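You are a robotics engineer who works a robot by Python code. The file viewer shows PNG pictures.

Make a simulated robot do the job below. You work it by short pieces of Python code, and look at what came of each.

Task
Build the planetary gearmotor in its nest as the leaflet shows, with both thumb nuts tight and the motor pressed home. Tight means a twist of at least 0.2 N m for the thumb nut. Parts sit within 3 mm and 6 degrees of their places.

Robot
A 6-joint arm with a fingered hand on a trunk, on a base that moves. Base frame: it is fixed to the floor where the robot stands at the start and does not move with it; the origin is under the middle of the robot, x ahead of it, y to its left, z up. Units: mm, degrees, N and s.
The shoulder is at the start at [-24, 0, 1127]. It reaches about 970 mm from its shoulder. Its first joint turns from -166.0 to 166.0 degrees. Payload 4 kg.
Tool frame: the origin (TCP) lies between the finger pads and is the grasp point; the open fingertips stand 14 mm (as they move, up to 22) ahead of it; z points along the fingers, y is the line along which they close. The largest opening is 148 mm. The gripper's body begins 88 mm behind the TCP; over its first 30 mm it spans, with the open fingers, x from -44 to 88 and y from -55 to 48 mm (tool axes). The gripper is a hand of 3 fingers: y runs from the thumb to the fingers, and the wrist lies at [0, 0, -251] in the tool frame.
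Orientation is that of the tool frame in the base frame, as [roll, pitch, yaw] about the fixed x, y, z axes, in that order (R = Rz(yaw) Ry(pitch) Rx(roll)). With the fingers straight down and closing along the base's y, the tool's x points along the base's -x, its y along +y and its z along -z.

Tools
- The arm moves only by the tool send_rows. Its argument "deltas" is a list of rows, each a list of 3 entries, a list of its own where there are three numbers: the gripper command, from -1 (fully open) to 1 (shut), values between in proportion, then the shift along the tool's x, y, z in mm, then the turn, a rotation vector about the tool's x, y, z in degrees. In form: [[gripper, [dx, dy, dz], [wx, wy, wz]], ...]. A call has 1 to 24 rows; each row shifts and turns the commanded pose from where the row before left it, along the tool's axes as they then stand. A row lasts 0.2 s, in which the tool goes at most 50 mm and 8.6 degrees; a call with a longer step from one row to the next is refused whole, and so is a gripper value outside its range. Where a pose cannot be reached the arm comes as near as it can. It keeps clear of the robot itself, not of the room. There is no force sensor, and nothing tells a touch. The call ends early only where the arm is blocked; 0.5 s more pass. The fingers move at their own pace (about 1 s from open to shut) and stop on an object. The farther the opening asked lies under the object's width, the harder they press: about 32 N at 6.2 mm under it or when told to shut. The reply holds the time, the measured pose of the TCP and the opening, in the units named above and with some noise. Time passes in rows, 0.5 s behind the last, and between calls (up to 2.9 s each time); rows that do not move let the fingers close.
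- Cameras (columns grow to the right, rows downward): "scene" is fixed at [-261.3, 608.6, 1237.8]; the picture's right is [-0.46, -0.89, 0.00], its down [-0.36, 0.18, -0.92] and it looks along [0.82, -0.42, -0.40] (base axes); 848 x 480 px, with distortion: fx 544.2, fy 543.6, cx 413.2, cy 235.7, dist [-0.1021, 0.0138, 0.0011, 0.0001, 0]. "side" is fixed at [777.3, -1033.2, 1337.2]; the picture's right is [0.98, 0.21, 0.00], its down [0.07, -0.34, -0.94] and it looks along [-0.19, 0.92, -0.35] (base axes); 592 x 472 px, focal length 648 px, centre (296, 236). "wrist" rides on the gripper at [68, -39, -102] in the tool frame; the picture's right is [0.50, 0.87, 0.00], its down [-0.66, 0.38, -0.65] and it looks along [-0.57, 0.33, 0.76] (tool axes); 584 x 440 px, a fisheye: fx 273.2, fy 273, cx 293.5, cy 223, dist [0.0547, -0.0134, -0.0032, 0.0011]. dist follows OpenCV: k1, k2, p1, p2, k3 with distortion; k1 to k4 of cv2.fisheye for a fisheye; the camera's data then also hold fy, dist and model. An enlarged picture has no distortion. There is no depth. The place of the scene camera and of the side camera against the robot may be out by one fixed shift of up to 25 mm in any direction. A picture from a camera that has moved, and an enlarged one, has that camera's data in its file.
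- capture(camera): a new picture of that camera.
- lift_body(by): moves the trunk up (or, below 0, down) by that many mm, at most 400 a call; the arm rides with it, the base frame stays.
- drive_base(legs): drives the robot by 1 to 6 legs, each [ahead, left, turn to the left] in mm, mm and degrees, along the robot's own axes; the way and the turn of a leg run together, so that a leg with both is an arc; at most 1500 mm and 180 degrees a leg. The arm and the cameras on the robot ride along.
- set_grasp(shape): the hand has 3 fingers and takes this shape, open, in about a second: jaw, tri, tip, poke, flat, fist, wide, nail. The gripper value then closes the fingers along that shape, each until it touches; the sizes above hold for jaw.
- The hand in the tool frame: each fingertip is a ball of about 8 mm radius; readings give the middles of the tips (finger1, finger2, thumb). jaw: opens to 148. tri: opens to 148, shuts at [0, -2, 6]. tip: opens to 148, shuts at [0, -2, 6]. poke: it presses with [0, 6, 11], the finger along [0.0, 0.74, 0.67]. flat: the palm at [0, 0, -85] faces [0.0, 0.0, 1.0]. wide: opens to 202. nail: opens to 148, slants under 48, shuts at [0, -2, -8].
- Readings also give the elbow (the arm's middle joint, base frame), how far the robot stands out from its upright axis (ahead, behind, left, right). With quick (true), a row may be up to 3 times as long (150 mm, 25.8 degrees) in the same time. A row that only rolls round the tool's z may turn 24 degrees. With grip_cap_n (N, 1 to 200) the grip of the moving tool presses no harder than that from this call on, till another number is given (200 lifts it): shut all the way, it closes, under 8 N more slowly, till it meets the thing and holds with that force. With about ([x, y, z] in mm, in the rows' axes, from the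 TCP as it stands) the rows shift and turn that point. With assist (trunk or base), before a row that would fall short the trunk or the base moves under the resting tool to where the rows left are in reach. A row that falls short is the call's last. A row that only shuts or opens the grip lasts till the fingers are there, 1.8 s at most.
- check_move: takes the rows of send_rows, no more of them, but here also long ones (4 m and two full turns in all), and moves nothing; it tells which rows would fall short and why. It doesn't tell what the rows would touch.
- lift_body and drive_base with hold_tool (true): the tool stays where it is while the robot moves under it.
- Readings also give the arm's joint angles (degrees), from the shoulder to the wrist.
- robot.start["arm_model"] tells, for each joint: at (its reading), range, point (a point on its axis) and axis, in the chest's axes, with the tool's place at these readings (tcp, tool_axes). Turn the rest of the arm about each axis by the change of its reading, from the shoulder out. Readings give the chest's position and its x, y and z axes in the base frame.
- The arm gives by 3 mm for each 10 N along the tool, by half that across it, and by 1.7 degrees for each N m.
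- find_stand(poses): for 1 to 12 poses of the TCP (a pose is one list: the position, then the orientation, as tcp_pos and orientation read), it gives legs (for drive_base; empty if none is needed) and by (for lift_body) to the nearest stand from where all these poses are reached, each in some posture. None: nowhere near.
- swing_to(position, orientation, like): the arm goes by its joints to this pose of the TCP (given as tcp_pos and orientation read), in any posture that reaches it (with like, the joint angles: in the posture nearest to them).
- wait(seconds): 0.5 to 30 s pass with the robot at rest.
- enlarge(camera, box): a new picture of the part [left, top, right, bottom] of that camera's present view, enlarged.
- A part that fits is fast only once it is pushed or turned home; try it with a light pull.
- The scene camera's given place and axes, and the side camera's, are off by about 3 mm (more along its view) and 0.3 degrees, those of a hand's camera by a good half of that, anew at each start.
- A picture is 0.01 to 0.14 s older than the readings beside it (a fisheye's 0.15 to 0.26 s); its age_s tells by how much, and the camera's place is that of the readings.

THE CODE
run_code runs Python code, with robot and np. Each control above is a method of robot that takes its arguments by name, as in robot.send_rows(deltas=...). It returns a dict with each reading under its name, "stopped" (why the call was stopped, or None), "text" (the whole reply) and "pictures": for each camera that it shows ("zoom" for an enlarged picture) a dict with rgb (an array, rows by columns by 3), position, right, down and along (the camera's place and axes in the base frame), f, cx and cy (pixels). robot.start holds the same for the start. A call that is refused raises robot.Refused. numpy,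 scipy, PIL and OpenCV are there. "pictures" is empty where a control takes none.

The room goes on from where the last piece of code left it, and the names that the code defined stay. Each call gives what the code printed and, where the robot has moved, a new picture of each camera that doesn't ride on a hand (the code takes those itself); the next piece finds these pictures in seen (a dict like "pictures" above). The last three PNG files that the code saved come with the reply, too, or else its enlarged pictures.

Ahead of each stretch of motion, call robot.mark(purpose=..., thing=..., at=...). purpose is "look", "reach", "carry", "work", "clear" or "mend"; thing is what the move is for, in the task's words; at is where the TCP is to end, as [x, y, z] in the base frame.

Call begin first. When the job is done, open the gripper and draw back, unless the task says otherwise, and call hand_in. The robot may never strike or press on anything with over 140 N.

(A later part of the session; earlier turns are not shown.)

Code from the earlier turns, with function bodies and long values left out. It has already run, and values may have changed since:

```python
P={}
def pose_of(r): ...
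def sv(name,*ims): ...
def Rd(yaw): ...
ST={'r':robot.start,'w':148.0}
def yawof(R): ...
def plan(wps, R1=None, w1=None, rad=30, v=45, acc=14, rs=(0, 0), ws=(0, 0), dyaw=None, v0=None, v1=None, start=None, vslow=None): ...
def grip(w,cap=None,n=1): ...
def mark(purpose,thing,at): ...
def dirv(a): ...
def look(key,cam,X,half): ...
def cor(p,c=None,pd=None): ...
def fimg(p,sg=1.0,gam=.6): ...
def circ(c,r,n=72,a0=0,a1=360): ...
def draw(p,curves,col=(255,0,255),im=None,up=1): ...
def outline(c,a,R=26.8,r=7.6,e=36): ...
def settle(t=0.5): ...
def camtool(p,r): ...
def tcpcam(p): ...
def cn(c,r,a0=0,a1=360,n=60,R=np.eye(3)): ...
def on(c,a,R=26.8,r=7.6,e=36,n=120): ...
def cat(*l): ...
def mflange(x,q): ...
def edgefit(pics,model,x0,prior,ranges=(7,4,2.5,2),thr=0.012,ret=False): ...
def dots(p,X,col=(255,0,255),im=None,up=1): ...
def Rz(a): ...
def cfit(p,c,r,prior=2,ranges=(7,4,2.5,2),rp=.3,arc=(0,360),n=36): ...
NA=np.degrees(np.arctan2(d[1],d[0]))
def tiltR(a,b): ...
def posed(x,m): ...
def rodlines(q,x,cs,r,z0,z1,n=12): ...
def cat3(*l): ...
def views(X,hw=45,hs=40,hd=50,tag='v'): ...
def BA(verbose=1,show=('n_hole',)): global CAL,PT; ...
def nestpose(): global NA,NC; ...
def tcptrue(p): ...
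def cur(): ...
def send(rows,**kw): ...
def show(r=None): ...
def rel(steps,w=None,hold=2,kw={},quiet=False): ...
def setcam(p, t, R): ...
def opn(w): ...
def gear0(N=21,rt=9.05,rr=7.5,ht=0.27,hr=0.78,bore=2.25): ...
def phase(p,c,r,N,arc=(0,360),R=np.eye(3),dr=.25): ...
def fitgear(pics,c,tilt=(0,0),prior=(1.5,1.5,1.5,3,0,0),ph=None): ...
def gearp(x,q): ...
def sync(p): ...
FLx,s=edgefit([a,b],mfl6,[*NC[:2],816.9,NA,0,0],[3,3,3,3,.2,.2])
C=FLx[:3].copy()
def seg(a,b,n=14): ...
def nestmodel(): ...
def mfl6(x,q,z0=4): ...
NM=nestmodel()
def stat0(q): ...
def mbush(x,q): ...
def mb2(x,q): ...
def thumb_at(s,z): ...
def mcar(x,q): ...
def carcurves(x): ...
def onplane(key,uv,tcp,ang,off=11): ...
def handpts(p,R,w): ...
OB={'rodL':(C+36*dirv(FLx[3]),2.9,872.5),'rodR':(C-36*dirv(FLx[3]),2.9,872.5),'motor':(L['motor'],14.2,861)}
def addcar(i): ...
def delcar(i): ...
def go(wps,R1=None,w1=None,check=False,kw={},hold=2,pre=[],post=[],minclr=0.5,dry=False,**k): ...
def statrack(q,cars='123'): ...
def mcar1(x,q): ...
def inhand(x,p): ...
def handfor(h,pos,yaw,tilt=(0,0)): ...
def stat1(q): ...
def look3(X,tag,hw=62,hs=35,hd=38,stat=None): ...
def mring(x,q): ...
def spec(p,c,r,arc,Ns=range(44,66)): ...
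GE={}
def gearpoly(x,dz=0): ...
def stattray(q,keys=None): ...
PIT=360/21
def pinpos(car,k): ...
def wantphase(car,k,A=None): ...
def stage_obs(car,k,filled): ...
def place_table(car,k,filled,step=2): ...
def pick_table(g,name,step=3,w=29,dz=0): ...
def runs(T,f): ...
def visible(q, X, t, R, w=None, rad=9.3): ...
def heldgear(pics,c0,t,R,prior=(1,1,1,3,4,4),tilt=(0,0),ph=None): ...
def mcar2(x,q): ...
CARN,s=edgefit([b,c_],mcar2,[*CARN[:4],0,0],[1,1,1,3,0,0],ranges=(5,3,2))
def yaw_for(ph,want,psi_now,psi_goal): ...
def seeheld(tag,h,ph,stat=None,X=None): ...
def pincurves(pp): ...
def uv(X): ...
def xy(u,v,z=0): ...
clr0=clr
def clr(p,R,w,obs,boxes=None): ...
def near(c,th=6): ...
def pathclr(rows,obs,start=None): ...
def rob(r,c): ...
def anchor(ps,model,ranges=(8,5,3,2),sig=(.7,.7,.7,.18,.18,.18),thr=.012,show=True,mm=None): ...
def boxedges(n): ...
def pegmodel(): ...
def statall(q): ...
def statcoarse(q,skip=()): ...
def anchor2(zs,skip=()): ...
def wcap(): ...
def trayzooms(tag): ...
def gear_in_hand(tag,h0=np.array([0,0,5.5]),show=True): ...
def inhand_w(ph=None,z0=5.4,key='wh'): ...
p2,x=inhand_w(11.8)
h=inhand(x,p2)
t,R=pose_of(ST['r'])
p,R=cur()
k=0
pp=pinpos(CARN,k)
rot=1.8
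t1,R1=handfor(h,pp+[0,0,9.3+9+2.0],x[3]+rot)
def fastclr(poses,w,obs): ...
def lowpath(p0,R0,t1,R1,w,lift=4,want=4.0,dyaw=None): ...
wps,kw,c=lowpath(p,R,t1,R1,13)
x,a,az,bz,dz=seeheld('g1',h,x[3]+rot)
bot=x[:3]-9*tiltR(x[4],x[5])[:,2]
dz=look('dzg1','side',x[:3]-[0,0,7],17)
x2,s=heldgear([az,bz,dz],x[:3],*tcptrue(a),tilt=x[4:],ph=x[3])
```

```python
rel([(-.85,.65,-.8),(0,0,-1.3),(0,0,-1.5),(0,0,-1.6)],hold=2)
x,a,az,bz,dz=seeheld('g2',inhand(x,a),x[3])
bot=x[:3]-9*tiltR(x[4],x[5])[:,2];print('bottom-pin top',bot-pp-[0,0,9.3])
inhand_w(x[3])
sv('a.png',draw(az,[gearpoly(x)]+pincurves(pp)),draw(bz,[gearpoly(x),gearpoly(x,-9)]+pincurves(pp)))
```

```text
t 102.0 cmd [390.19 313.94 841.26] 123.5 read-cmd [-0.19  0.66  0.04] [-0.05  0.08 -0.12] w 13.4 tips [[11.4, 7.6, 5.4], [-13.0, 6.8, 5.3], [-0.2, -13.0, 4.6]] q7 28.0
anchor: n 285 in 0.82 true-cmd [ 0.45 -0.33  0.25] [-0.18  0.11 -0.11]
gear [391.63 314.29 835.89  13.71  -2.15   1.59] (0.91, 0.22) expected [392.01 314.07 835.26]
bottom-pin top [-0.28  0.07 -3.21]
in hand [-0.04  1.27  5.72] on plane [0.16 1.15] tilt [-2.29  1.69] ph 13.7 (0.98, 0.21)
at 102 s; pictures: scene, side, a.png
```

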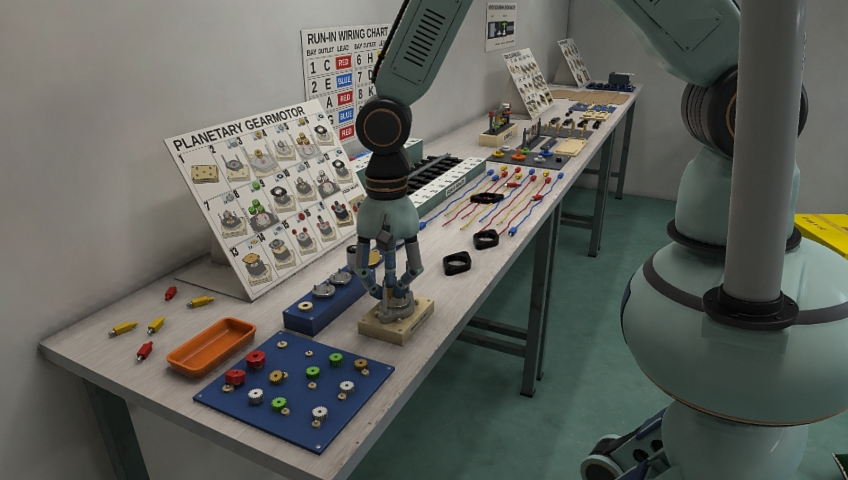

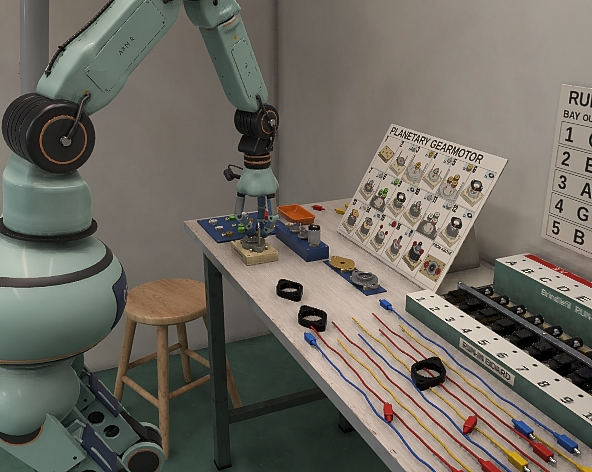

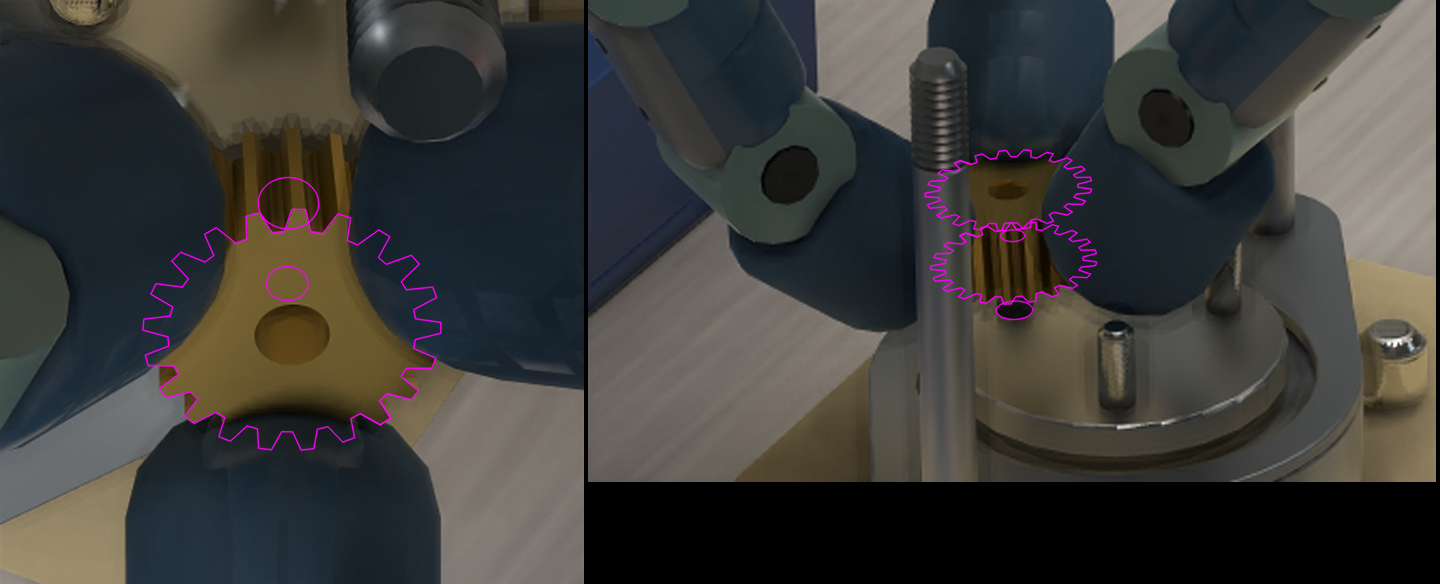

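```python
rel([(.1,0,-2),(0,0,-2),(0,0,0,0,25)],hold=1);ST['held']=0
mark('clear','brass planet gear 1',cur()[0]+[0,0,14])
def place_table(car,k,filled,step=2):
    out=[];rods={n:OB[n] for n in('rodL','rodR')}
    for psi in np.arange(40,280,step):
        R=Rd(psi);t=pinpos(car,k)+[0,0,9+5.4]
        rc=min(min(clr0(t+[0,0,dz],R,w,rods).values()) for dz in(3,12) for w in(13,24))
        if rc<1.0: continue
        S=np.array([[13.7+s*.76,-5.3+s*.65] for s in np.arange(0,24,2.)]);X=np.concatenate([t+np.c_[S[:,0]*np.cos(np.radians(psi+a)),S[:,0]*np.sin(np.radians(psi+a)),S[:,1]] for a in(-30,90,210)])
        need=0
        for j in range(3):
            if j==k: continue
            r,zt=(7.55,9) if j in filled else (1.7,9.3);d=np.maximum(np.linalg.norm(X[:,:2]-pinpos(car,j)[:2],axis=1)-r,0)
            need=max(need,np.max(np.where(d<8.3,car[2]+zt+np.sqrt(np.maximum(8.3**2-d**2,0))-X[:,2],0)))
        out.append((psi,round(rc,1),9.3-need))
    return np.array(out)
for k,fl in[(1,[0]),(2,[0]),(2,[0,1]),(1,[0,2])]:
    T=place_table(CARN,k,fl,3);print(k,fl,runs(T[(T[:,0]>120)&(T[:,0]<245)],lambda r:'%d:%.0f/%.1f'%tuple(r)))
a,b,c_=look3([*C[:2],826],'g3');az=look('wzg3','wrist',pp+[0,0,9],15)
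x,s=fitgear(az,pp+[0,0,9],prior=(1,1,1,3,2,2));print(x,s,x[:3]-pp);PL=[x]
sv('a.png',draw(az,[gearpoly(x)]),b['rgb'])
```

```text
t 103.5 cmd [390.29 313.94 837.26] 123.5 read-cmd [-1.89  1.16 -0.16] [-0.05  0.08 -0.12] w 24.9 tips [[16.1, 9.5, 5.7], [-17.0, 10.1, 6.0], [-0.3, -20.0, 5.2]] q7 28.3
1 [0]  175:1/2.0 178:3/2.3 181:4/2.7 184:5/3.1 187:6/3.8 190:7/4.6 193:8/5.8 196:8/7.1 199:6/6.2 202:4/5.6 205:1/5.2
2 [0]  166:2/5.7 169:4/6.3 172:6/7.3 175:8/5.5 178:9/4.5 181:8/3.7 184:7/3.1 187:6/2.6 190:5/2.2 193:4/1.9 196:3/1.7 199:2/1.5
2 [0, 1]  166:2/1.4 169:4/1.6 172:6/1.7 175:8/2.0 178:9/2.3 181:8/2.7 184:7/3.1 187:6/2.6 190:5/2.2 193:4/1.9 196:3/1.7 199:2/1.5
1 [0, 2]  175:1/2.0 178:3/2.3 181:4/2.7 184:5/3.1 187:6/2.6 190:7/2.2 193:8/1.9 196:8/1.7 199:6/1.5 202:4/1.4 205:1/1.3
anchor: n 299 in 0.83 true-cmd [-0.75  0.08  0.43] [-0.24  0.03 -0.11]
[391.48 314.73 829.57  14.89  -0.32   0.11] (0.98, 0.15) [-0.18  0.84  8.76]
at 104 s; pictures: scene, side, a.png
```

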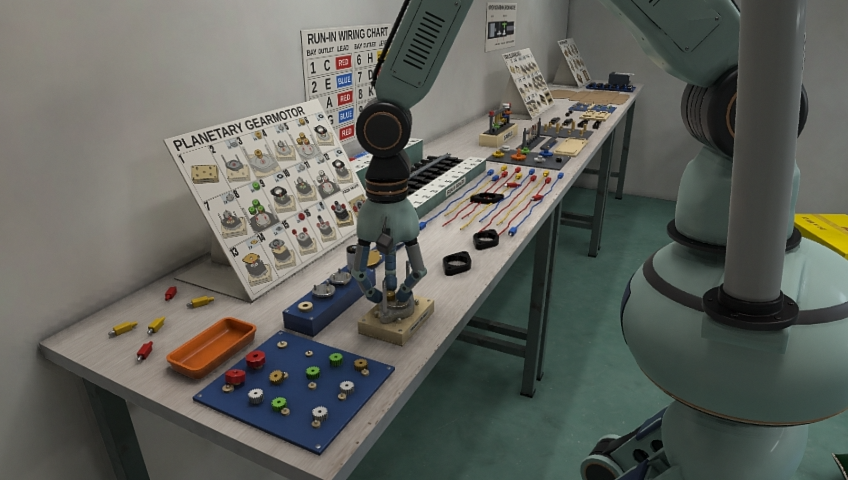

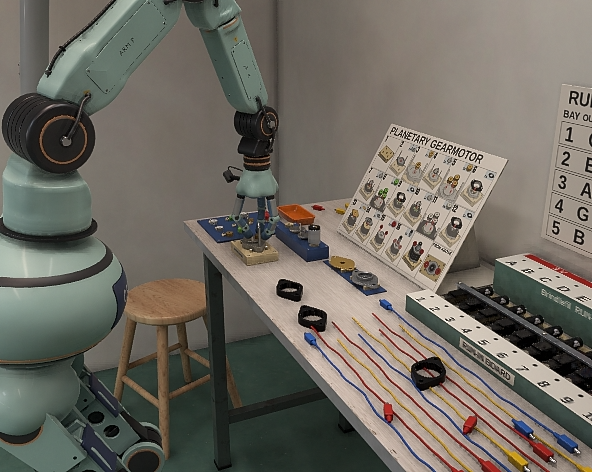

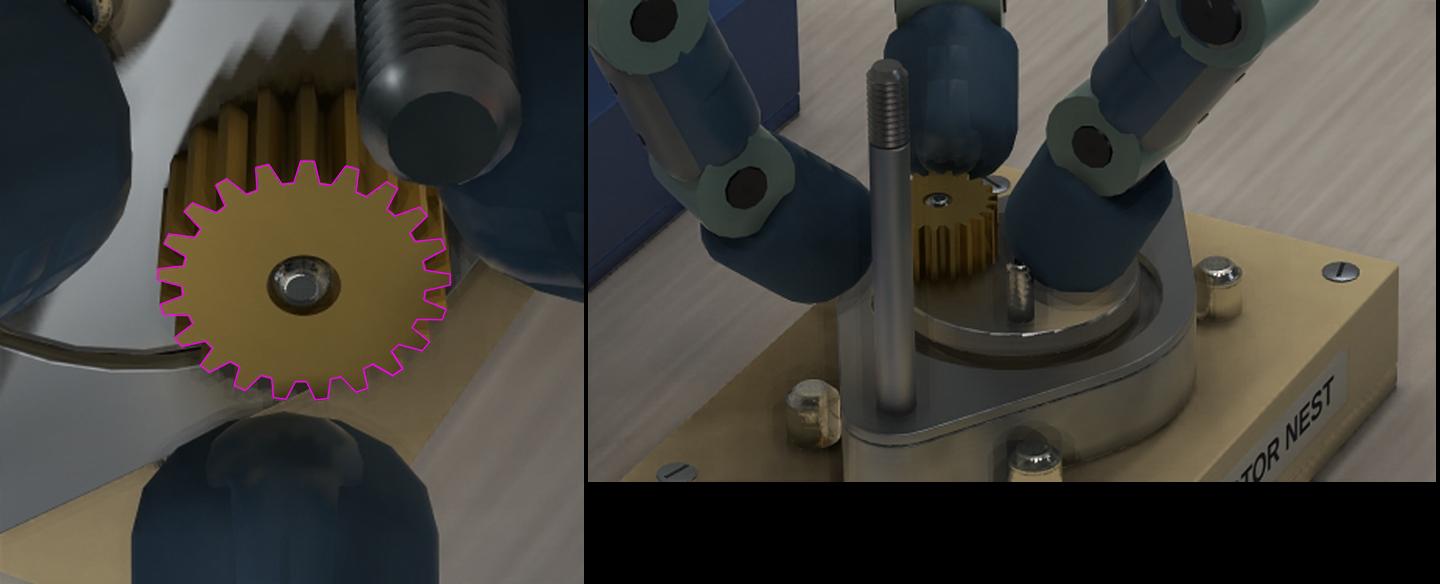

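```python
def choose_pick(name,want,psi_place,lo=60,hi=260,w=27):
    g=GE[name];o={n:v for n,v in OB.items() if n!=name};c=[]
    for j in range(-12,13):
        psi=psi_place-((want-g[3])%PIT)+j*PIT
        if lo<psi<hi: c.append((round(psi,1),round(min(clr(g[:3]+[0,0,5.2],Rd(psi),w,o,['rack']).values()),1)))
    print(name,c);ok=[r for r in c if r[1]>=2.5] or [max(c,key=lambda r:r[1])]
    return min(ok,key=lambda r:abs(r[0]-psi_place))[0]
def reach_gear(name,psi,label,off=np.zeros(3),w=27,over=True):
    p,R=cur();g=GE[name][:3]+off;tg=g+[0,0,5.2];mark('reach',label,tg);OB.pop(name,None)
    go([np.r_[p[:2],896],np.r_[g[:2],880],tg+[0,0,10]],Rd(psi),w,rad=[16,30],rs=(50,20),vslow=((0,50),(12,10)),check=True,minclr=1)
    wcap();zs=trayzooms('p');t,R=anchor2(zs);a=look('wp','wrist',g,16)
    return zs,a
sync(P['wg3']);psi=choose_pick('Y2',wantphase(CARN,2),172)
zs,a=reach_gear('Y2',psi,'brass planet gear 2')
x,s=fitgear(a,GE['Y2'][:3],prior=(1.5,1.5,0,3,0,0));print(x,s,x[:3]-GE['Y2'][:3])
b=look('sN','scene',[*C[:2],828],30);c_=look('dN','side',[*C[:2],828],34);ST['filled']=[0]
def mstage(x,q):
    l=[mcar2(x,q)]
    for k in ST['filled']: l.append(cn(pinpos(x,k)+[0,0,9],2.27,n=20))
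    return cat3(*l)
xc,s=edgefit([b,c_],mstage,[*CARN[:4],0,0],[1,1,.3,3,0,0],ranges=(5,3,2));print('carrier',xc,s)
sv('a.png',draw(a,[gearpoly(x)]),dots(b,mstage(xc,cor(b))[0]))
```

```text
Y2 [(np.float64(70.3), np.float64(-8.0)), (np.float64(87.5), np.float64(-8.3)), (np.float64(104.6), np.float64(-3.3)), (np.float64(121.8), np.float64(-1.0)), (np.float64(138.9), np.float64(2.6)), (np.float64(156.1), np.float64(4.4)), (np.float64(173.2), np.float64(-2.1)), (np.float64(190.3), np.float64(-8.0)), (np.float64(207.5), np.float64(-8.3)), (np.float64(224.6), np.float64(-3.3)), (np.float64(241.8), np.float64(-1.0)), (np.float64(258.9), np.float64(2.6))]
clearance {'rodL': 5.7}
12 rows; t 106.0 cmd [291.7  403.19 811.4 ] 156.1 read-cmd [-0.5  -0.59 -0.8 ] [0.36 0.06 0.3 ] w 27.8 tips [[18.2, 11.1, 5.8], [-18.3, 10.7, 6.2], [-0.4, -22.5, 6.2]] q7 13.7
anchor: n 1100 in 0.98 true-cmd [ 0.29 -1.31  0.61] [0.38 0.26 0.24]
[291.78 403.14 796.2   14.77   0.     0.  ] (1.0, 0.17) [ 0.08 -0.04  0.  ]
carrier [380.6  306.81 820.84  35.59   0.     0.  ] (0.47, 0.47)
at 106 s; pictures: scene, side, a.png
```

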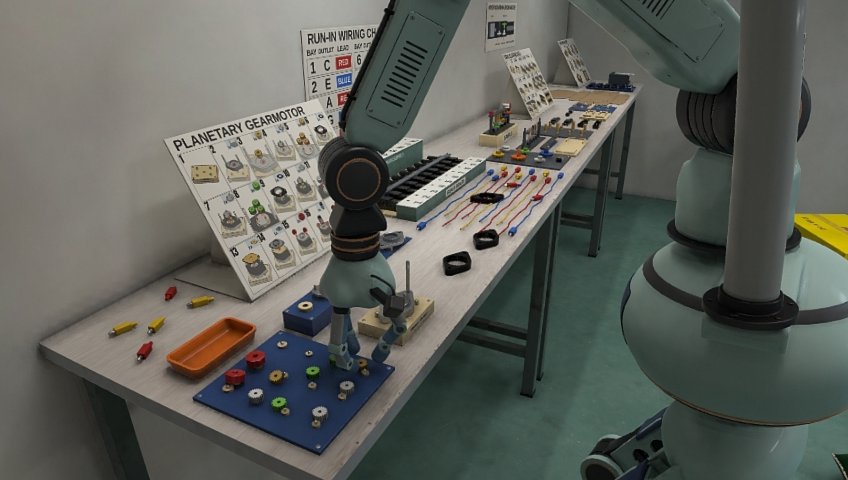

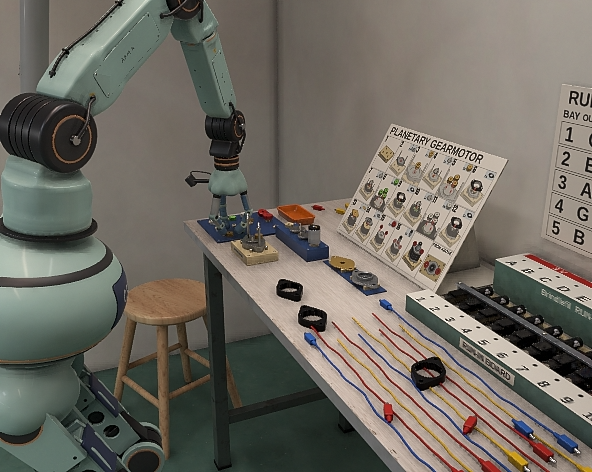

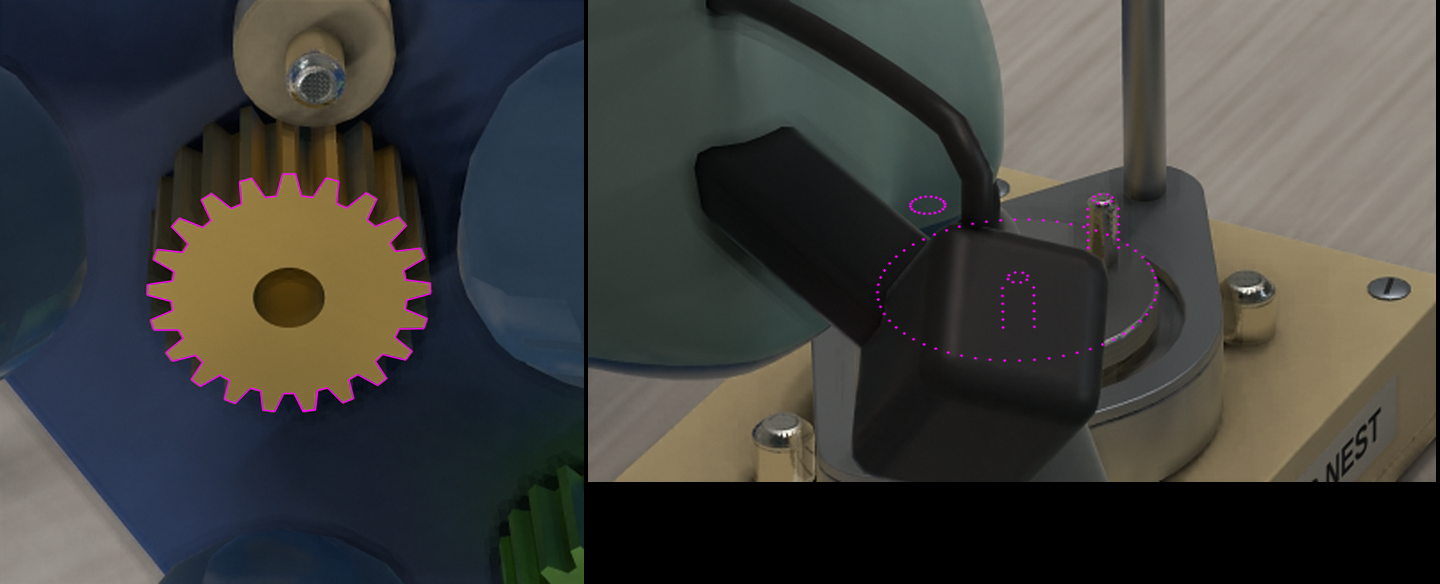

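```python
def grab_gear(name,zs,surf=787.15,zt=12.6,g=None):
    g=GE[name][:3] if g is None else g;ph=GE[name][3];sync(zs[0]);p,R=cur();d=np.r_[g[:2],surf+zt]-p
    rel([(d[0],d[1],d[2]*.35),(0,0,d[2]*.42),(0,0,d[2]*.23)],hold=0)
    grip(0,cap=5);ST['held']=12.5
    rel([(0,0,0),(0,0,0),(0,0,1.5),(0,0,2.5),(0,0,3.5)],hold=1)
    GE.pop(name);wcap();p2,x=inhand_w();return p2,x
GE['Y2']=x;p2,x=grab_gear('Y2',zs)
sv('a.png',draw(p2,[gearpoly(x)]))
```

```text
t 107.1 cmd [291.78 403.14 799.75] 156.3 read-cmd [-0.18 -0.64  0.35] [ 0.15 -0.05 -0.04] w 28.2 tips [[18.2, 11.1, 5.8], [-18.1, 10.0, 4.3], [0.0, -22.9, 4.4]] q7 14.1
t 107.8 cmd [291.78 403.14 799.75] 156.3 read-cmd [0.02 1.16 1.95] [ 0.2  -0.18 -0.14] w 10.2 tips [[12.4, 7.9, 7.8], [-12.6, 6.7, 6.3], [-1.0, -14.0, 7.3]] q7 14.1
t 109.1 cmd [291.78 403.14 807.25] 156.3 read-cmd [-0.78  0.76  0.65] [ 0.15 -0.05 -0.14] w 12.1 tips [[11.9, 6.8, 6.0], [-11.5, 7.6, 6.2], [0.4, -13.3, 6.4]] q7 13.8
in hand [0.25 0.93 5.83] on plane [0.53 0.77] tilt [-1.63 -1.23] ph 13.5 (1.0, 0.1)
at 109 s; pictures: scene, side, a.png
```

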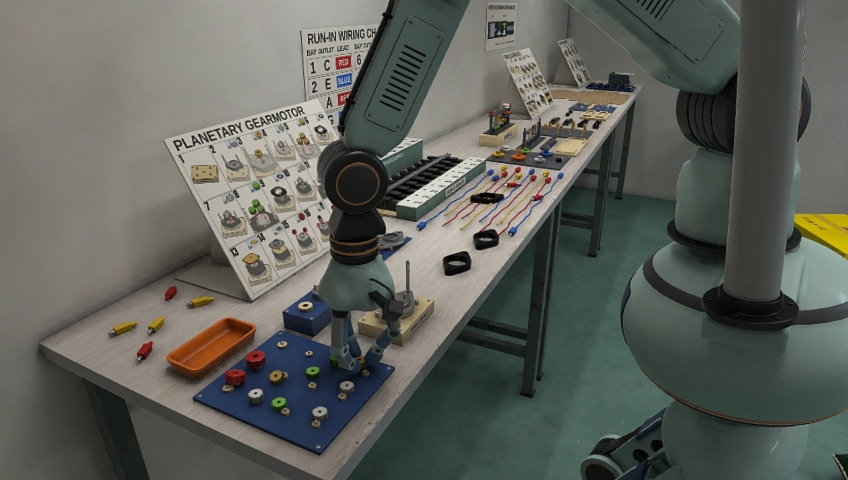

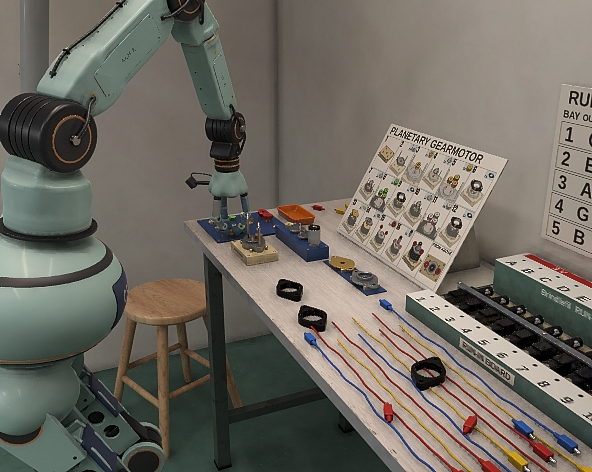

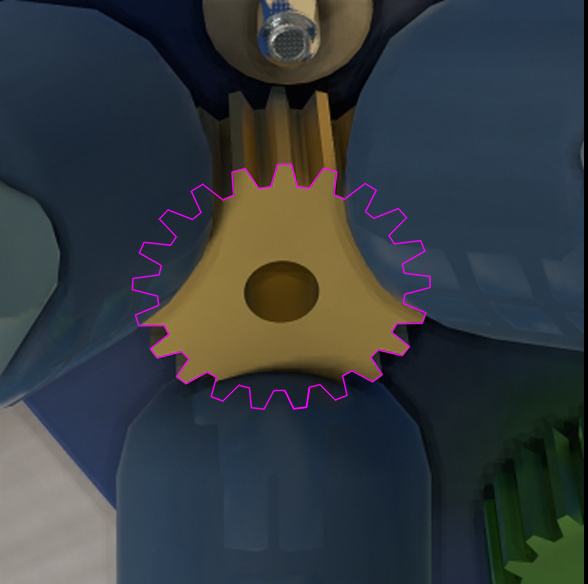

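```python
def mstage(x,q):
    l=[mcar2(x,q)]
    for k in ST['filled']: l.append(cn(pinpos(x,k)+[0,0,8.9],2.27,n=20))
    return cat3(*l)
def masked(model,rad=10.3):
    def f(x,q):
        m=model(x,q);key=(q['cam'],len(m[0]))
        if key not in f.m:
            t,R=ST['true'];ok=visible(q,m[0],t,R,rad=rad)
            if ST.get('held'):
                c=t+R@[0,1,9];D=q['position']-m[0];D/=np.linalg.norm(D,axis=1,keepdims=True);s=np.maximum(((c-m[0])*D).sum(1),0);ok&=np.linalg.norm(m[0]+s[:,None]*D-c,axis=1)>10.2
            f.m[key]=ok
        return tuple(v[f.m[key]] for v in m)
    f.m={};return f
def stat1(q): return cat3(NM,mfl6(FLx,q,z0=ST.get('z0',4)))
def measure_place(k,h,ph,tag='m'):
    global CARN
    t,R=cur();X=t+R@h[0]
    wcap();a=look('w'+tag,'wrist',[*C[:2],CARN[2]],66);anchor(a,stat1,ranges=(10,6,3,2));t,R=ST['true']=tcptrue(a);X=t+R@h[0]
    ac=look('wc'+tag,'wrist',CARN[:3]+[0,0,5],25);b=look('sc'+tag,'scene',CARN[:3]+[0,0,8],26);c_=look('dc'+tag,'side',CARN[:3]+[0,0,8],28)
    mm=masked(mstage);xc,s=edgefit([ac],mm,CARN,[.4,.4,.1,2,0,0],ranges=(9,6,3,2));print('carrier(w)',xc[:4],s)
    mm2=masked(mstage);xc2,s=edgefit([ac,b,c_],mm2,xc,[.4,.4,.1,2,0,0],ranges=(4,3,2));print('carrier(all)',xc2[:4],s)
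    CARN=xc.copy();CARN[:4]=(xc[:4]+xc2[:4])/2
    p2,x=inhand_w(ph);pp=pinpos(CARN,k);bot=x[:3]-9*tiltR(x[4],x[5])[:,2];d=bot-pp-[0,0,9]
    print('bottom-pin top',d,'phase',round(x[3],1),'want',round(wantphase(CARN,k),1))
    cv=[gearpoly(x),gearpoly(x,-9)]+pincurves(pp)
    sv('a.png',draw(ac,cv[:1]+cv[2:],im=dots(ac,mm(xc,cor(ac))[0],(0,255,0))),draw(b,cv,im=dots(b,mm2(xc2,cor(b))[0],(0,255,0)))[:,130:730])
    return x,inhand(x,p2),d
def carry_gear(k,psi,x,p2,label):
    h=inhand(x,p2);t,R=pose_of(ST['r']);ST['cmd']=((cur()[0]+t)/2,cur()[1]);p,R=cur()
    rot=yaw_for(x[3],wantphase(CARN,k),yawof(R),psi);e=rot-(psi-yawof(R));rot-=e-np.clip(e,-1.5,1.5);print('phase error left',round(e-np.clip(e,-1.5,1.5),1))
    pp=pinpos(CARN,k);t1,R1=handfor(h,pp+[0,0,9+9+2.2],x[3]+rot)
    mark('carry',label,t1-[0,0,8])
    wps,kw,c=lowpath(p,R,t1,R1,13)
    go(wps,R1,v=22,acc=5,minclr=1,**kw)
    return measure_place(k,h,x[3]+rot)
CARN=np.array([380.75,306.7,820.7,35.3,0,0])
x,h,d=carry_gear(2,172.5,x,p2,'brass planet gear 2')
```

```text
phase error left 0.0
low path: clearance 7.1 length 242 from 189
clearance {'pY2': 4.9, 'pY2b': 5.4}
17 rows; t 112.6 cmd [382.27 292.43 846.7 ] 171.0 read-cmd [0.53 2.07 0.4 ] [-0.19 -0.25 -0.19] w 12.0 tips [[11.9, 6.8, 6.0], [-13.0, 6.8, 6.0], [0.4, -13.3, 6.4]] q7 -24.9
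anchor: n 281 in 0.77 true-cmd [ 1.17  0.68 -0.17] [-0.26 -0.26 -0.13]
carrier(w) [380.77 306.48 821.09  38.7 ] (0.81, 0.3)
carrier(all) [380.75 306.56 820.93  38.23] (0.62, 0.54)
in hand [0.16 0.77 5.74] on plane [0.38 0.64] tilt [-0.    0.14] ph 8.7 (0.93, 0.22)
bottom-pin top [0.5  0.56 1.79] phase 8.7 want 6.1
at 113 s; pictures: scene, side, a.png
```

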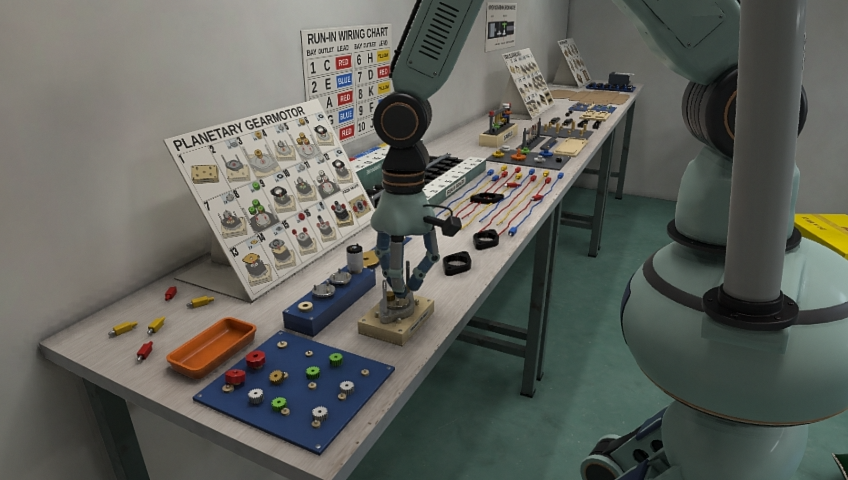

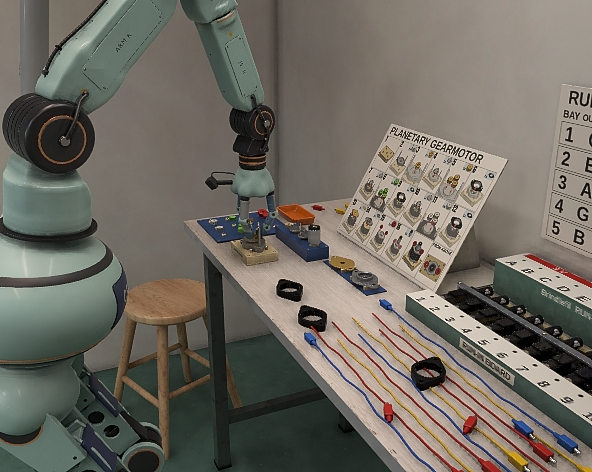

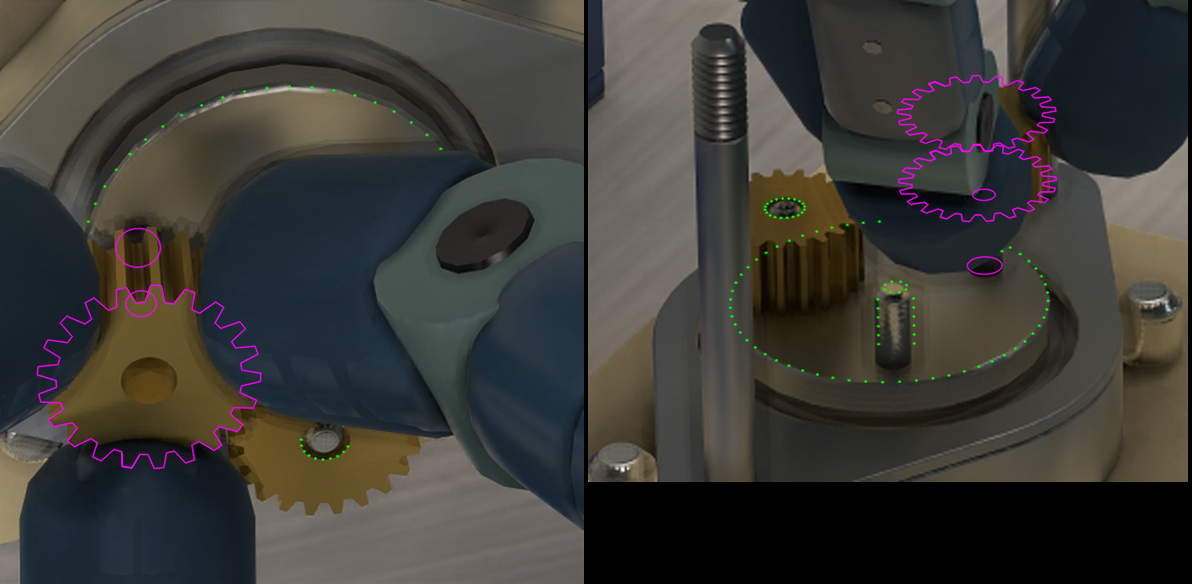

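```python
import inspect
names=['go','rel','grip','send','opn','settle','mark','show','wcap','look','zoom','views','look3','anchor','anchor2','trayzooms','tcptrue','sync','cor','proj','onz','T2','sv','draw','dots','marks','rect','circ','outline','gearpoly','pincurves','edgefit','cfit','fitgear','heldgear','inhand_w','mfl6','mring','mcar','mcar1','mcar2','mstage','posed','cn','on','cat3','rodlines','masked','inhand','handfor','clr','near','lowpath','pinpos','wantphase','place_table','choose_pick','reach_gear','grab_gear','carry_gear','measure_place','delcar','cur']
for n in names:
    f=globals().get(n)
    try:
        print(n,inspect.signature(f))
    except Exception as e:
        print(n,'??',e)
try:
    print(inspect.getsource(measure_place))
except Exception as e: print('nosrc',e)
print(ST.keys()); print(cur())
```

```text
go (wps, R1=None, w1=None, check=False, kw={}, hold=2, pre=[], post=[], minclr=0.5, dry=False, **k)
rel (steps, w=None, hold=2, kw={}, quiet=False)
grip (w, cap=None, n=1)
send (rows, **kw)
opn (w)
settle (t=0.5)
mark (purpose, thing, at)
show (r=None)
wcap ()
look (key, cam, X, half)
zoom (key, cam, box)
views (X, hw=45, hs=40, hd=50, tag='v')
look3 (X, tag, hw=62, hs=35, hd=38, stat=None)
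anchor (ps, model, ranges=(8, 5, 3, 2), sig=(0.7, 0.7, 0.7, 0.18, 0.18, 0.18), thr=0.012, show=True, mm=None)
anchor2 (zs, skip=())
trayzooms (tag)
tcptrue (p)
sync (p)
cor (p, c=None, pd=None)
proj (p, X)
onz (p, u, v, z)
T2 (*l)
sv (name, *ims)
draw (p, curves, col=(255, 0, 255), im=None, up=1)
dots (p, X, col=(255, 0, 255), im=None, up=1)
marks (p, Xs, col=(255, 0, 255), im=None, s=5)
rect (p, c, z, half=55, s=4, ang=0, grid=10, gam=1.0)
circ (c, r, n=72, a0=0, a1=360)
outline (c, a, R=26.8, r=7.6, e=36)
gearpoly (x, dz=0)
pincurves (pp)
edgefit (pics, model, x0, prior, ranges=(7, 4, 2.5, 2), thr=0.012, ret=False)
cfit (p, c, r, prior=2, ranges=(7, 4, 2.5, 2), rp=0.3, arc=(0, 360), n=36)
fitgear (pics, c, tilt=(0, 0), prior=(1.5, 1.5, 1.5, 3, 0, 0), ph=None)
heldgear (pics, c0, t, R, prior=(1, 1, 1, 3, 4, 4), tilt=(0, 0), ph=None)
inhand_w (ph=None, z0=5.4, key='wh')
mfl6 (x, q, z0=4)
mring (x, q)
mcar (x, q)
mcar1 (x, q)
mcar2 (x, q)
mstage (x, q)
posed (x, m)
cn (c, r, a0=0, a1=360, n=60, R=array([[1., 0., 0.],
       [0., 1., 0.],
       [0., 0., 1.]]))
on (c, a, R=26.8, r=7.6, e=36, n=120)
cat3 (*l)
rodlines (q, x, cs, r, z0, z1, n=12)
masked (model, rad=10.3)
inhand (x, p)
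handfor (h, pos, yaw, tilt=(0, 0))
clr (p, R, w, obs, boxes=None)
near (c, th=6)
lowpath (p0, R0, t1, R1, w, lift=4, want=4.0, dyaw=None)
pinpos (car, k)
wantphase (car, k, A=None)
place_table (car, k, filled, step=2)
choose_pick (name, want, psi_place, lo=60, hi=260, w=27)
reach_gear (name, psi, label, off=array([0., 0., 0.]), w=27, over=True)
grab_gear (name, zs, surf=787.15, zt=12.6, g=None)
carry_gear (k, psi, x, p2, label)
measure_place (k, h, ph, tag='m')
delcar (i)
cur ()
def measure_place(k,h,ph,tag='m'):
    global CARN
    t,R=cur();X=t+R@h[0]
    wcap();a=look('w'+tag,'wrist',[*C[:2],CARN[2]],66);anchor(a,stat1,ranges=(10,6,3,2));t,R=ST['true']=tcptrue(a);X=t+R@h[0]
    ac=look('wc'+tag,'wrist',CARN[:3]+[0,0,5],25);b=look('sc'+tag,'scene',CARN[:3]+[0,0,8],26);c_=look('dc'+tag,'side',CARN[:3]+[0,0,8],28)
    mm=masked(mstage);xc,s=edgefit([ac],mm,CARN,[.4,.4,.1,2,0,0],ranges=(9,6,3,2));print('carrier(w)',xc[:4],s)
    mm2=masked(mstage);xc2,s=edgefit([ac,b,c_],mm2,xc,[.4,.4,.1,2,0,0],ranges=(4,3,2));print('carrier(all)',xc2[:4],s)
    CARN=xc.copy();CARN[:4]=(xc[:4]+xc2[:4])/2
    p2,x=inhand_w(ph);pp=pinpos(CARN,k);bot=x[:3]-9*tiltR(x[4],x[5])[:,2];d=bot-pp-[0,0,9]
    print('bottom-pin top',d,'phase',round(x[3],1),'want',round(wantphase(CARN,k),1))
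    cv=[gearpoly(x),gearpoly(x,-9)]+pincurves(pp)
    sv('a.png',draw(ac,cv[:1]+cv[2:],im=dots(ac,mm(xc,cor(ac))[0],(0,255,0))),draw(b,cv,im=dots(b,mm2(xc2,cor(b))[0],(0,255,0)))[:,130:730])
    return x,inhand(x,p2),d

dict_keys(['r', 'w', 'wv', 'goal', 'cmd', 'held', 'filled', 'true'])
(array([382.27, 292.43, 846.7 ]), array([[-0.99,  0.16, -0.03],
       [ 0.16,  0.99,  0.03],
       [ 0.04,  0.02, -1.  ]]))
at 113 s; pictures: none, as the robot has not moved
```

```python
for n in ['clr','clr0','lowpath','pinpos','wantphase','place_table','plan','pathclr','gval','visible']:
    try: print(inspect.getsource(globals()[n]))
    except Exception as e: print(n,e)
x,h,d=measure_place(2,h,x[3])
show()
```

```text
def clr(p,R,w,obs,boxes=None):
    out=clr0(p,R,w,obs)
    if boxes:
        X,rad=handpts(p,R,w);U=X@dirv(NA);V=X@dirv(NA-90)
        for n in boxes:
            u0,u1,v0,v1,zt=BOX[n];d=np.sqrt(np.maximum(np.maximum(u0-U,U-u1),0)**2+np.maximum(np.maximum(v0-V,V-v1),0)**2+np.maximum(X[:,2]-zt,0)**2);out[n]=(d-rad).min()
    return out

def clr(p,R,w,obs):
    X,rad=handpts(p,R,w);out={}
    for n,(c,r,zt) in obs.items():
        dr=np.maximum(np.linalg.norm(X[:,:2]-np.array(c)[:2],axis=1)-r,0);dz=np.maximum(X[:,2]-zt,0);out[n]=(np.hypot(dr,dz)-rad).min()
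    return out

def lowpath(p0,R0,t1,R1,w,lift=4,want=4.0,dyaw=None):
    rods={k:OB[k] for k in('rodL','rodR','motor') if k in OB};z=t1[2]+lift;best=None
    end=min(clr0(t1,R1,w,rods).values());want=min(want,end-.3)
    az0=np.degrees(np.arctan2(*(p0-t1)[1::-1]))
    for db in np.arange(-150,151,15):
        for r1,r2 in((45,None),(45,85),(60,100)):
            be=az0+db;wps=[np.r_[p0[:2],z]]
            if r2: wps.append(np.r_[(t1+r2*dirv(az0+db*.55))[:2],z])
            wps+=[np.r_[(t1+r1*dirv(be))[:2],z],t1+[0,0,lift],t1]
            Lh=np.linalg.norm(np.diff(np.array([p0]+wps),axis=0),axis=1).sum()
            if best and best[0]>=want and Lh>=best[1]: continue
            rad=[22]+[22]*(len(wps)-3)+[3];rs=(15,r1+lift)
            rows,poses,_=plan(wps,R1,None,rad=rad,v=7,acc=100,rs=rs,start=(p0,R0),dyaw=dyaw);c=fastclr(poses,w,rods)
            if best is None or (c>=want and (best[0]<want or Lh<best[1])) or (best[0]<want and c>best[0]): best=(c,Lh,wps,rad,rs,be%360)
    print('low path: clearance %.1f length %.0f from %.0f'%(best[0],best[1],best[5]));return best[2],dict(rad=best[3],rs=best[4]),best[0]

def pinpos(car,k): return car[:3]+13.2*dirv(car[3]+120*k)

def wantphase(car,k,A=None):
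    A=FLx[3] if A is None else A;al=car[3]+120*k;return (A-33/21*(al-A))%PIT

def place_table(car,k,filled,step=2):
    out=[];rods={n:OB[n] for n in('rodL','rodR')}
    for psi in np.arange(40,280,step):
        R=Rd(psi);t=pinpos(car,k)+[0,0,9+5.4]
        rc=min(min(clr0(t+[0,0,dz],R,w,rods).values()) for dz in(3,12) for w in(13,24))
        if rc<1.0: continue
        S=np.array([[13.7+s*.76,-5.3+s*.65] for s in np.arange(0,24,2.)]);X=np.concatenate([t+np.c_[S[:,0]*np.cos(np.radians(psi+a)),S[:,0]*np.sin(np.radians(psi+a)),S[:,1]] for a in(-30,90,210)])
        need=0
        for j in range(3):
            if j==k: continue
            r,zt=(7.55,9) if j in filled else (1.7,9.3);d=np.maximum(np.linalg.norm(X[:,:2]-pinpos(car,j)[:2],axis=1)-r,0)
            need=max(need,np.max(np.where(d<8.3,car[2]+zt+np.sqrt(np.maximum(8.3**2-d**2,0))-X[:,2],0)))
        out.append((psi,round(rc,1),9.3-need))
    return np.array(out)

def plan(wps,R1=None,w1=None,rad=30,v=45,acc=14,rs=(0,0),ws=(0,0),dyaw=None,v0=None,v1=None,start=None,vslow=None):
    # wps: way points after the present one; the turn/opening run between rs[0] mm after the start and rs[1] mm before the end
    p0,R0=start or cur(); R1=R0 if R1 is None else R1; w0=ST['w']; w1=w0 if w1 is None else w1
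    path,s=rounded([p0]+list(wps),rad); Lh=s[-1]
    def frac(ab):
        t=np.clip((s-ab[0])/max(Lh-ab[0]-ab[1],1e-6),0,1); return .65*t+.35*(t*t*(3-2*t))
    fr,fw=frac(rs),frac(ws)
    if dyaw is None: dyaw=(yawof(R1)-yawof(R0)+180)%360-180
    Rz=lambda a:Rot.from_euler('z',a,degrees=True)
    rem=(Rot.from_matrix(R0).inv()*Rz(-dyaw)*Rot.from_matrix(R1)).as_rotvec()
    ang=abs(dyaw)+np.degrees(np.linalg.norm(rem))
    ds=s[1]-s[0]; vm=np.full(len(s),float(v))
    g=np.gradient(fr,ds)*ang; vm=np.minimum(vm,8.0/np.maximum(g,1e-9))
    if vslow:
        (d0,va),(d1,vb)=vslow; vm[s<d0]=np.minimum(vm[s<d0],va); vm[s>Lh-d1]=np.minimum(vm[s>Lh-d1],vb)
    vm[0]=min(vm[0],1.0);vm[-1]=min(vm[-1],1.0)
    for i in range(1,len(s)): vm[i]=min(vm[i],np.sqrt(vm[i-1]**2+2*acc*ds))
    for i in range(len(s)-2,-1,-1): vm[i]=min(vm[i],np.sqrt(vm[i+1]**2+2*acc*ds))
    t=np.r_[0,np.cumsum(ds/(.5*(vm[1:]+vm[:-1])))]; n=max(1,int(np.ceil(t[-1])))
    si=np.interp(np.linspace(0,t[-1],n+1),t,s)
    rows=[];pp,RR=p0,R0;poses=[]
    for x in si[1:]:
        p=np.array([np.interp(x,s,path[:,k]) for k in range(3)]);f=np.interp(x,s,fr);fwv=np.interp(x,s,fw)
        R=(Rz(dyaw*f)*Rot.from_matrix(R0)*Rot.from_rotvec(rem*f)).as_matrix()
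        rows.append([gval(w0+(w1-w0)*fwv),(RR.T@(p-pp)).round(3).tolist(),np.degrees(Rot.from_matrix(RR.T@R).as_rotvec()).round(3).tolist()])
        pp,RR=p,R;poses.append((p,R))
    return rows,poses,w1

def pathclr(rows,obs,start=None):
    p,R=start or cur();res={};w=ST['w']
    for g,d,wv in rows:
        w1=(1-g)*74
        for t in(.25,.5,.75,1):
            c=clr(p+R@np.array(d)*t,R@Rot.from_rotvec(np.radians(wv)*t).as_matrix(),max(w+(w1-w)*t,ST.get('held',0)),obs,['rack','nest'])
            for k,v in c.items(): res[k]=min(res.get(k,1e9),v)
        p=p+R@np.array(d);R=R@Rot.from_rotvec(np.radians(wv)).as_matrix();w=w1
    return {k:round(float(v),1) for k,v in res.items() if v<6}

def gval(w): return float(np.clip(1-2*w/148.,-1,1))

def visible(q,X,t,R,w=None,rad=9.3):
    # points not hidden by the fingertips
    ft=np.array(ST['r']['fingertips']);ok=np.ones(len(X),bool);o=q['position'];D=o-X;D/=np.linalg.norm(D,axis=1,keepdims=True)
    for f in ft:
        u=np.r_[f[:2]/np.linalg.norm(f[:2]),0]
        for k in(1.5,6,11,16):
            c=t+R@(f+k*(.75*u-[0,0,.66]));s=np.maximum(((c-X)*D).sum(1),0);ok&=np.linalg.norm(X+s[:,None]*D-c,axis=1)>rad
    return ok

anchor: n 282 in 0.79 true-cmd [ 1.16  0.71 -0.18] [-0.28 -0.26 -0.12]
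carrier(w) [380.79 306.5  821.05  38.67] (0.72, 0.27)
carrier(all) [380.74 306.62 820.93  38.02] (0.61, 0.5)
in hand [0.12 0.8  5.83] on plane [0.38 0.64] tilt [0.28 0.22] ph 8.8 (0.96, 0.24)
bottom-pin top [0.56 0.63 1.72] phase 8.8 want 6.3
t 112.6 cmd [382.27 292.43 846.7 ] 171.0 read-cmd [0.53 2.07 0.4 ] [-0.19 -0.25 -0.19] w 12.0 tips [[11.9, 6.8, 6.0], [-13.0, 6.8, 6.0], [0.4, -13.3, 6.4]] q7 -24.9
at 113 s; pictures: a.png
```

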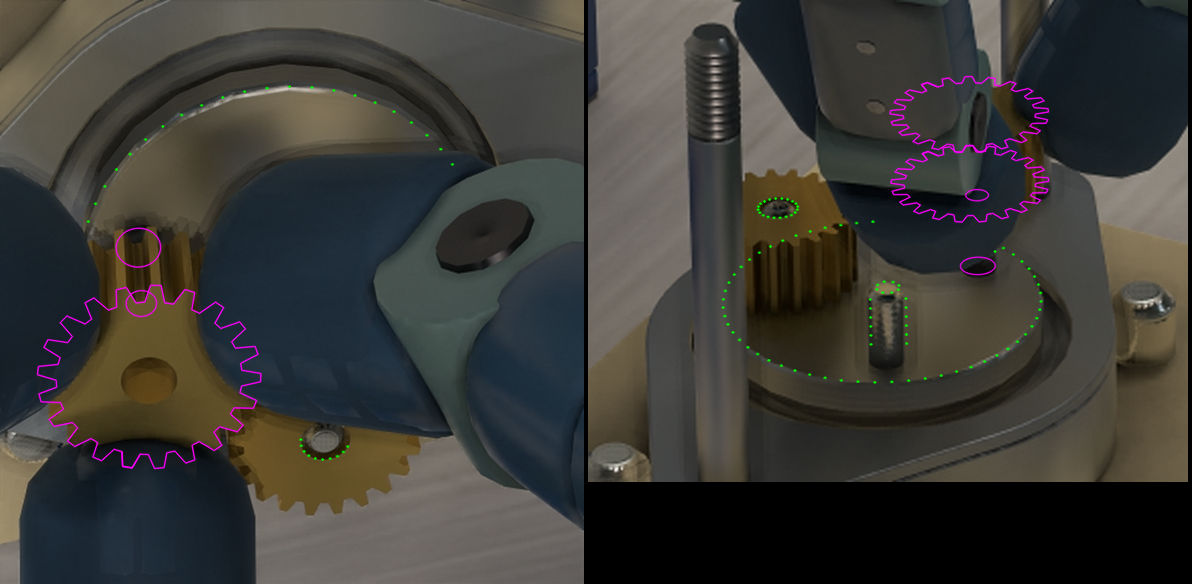

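```python
print(place_table(CARN,2,[0])[:, :][np.abs(place_table(CARN,2,[0])[:,0]-172)<8])
mark('carry','brass planet gear 2',cur()[0]+[-.55,-.6,-7.5])
rel([(-.6,-.65,-.6),(0,0,-1.2),(0,0,-1.6),(0,0,-1.6)])
x,h,d=measure_place(2,h,x[3])
```

```text
[[168.     2.2    5.27]
 [170.     3.8    5.57]
 [172.     5.3    5.95]
 [174.     6.7    6.44]
 [176.     8.2    7.05]
 [178.     7.8    6.33]]
t 113.9 cmd [381.67 291.78 841.7 ] 171.0 read-cmd [ 0.33 -0.28 -0.8 ] [-0.19 -0.25 -0.19] w 12.0 tips [[11.9, 6.8, 6.0], [-11.3, 8.0, 6.2], [0.4, -13.3, 6.4]] q7 -24.8
anchor: n 283 in 0.76 true-cmd [ 1.16  1.32 -0.25] [-0.05 -0.33 -0.06]
carrier(w) [381.03 306.67 820.98  39.03] (0.71, 0.27)
carrier(all) [381.08 306.75 820.86  38.85] (0.7, 0.36)
in hand [0.3  0.94 5.79] on plane [0.55 0.8 ] tilt [-0.92 -0.53] ph 10.3 (0.94, 0.16)
bottom-pin top [-0.51  0.43 -3.23] phase 10.3 want 5.4
at 114 s; pictures: scene, side, a.png
```

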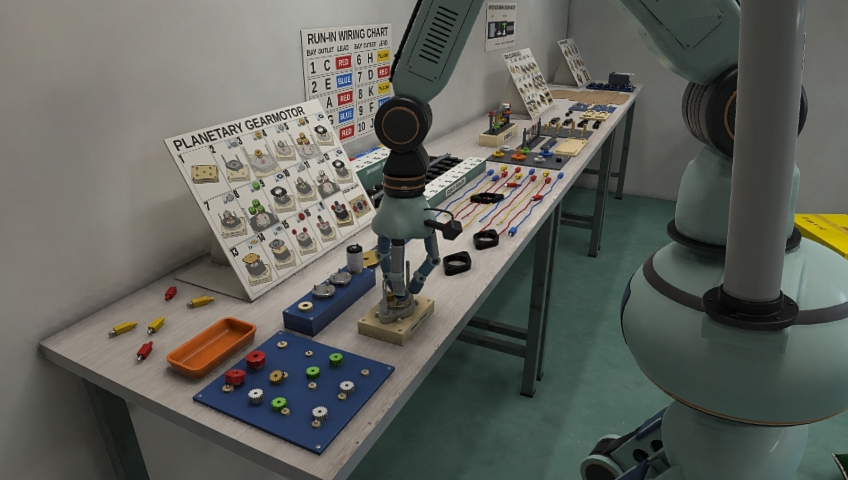

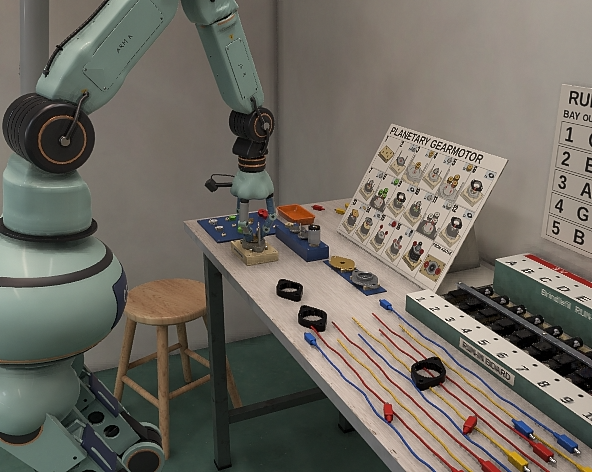

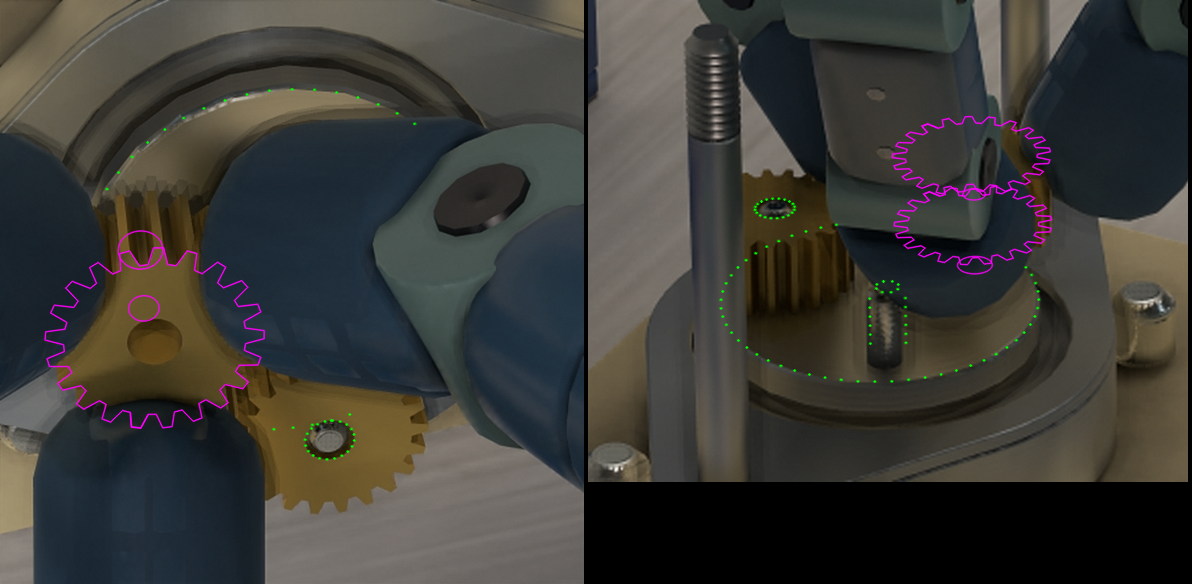

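```python
rel([(0.1,-.1,-1.3),(0,0,-1.2)],hold=0)
mark('clear','brass planet gear 2',cur()[0]+[0,0,10])
grip(23);ST['held']=0
rel([(0,0,3),(0,0,6)],hold=2)
ST['filled']=[0,2]
a,b,c_=look3(CARN[:3]+[0,0,8],'q',hw=62,hs=30,hd=32)
ac=look('wc','wrist',CARN[:3]+[0,0,5],27)
pp=pinpos(CARN,2)
sv('a.png',draw(ac,[circ(pp+[0,0,9],9),circ(pp+[0,0,9],2.27)]),draw(b,[circ(pp+[0,0,9],9)])[:,130:730])
```

```text
t 114.6 cmd [381.77 291.68 839.2 ] 171.0 read-cmd [-0.37  0.82 -0.9 ] [-0.19 -0.25 -0.19] w 11.6 tips [[11.1, 6.8, 6.2], [-11.3, 8.0, 6.2], [0.4, -13.3, 6.4]] q7 -24.8
t 115.6 cmd [381.77 291.68 839.2 ] 171.0 read-cmd [-0.37  0.62 -0.8 ] [-0.19 -0.25 -0.19] w 23.2 tips [[16.1, 8.0, 5.6], [-16.7, 9.6, 6.2], [-0.8, -18.7, 5.2]] q7 -24.8
t 116.5 cmd [381.77 291.67 848.2 ] 171.0 read-cmd [-0.37  1.73 -1.1 ] [-0.09 -0.26 -0.19] w 23.4 tips [[15.8, 9.8, 5.4], [-16.9, 9.6, 5.3], [0.2, -20.0, 5.7]] q7 -24.7
anchor: n 298 in 0.77 true-cmd [ 0.82  1.47 -0.05] [-0.08 -0.31 -0.08]
at 117 s; pictures: scene, side, a.png
```

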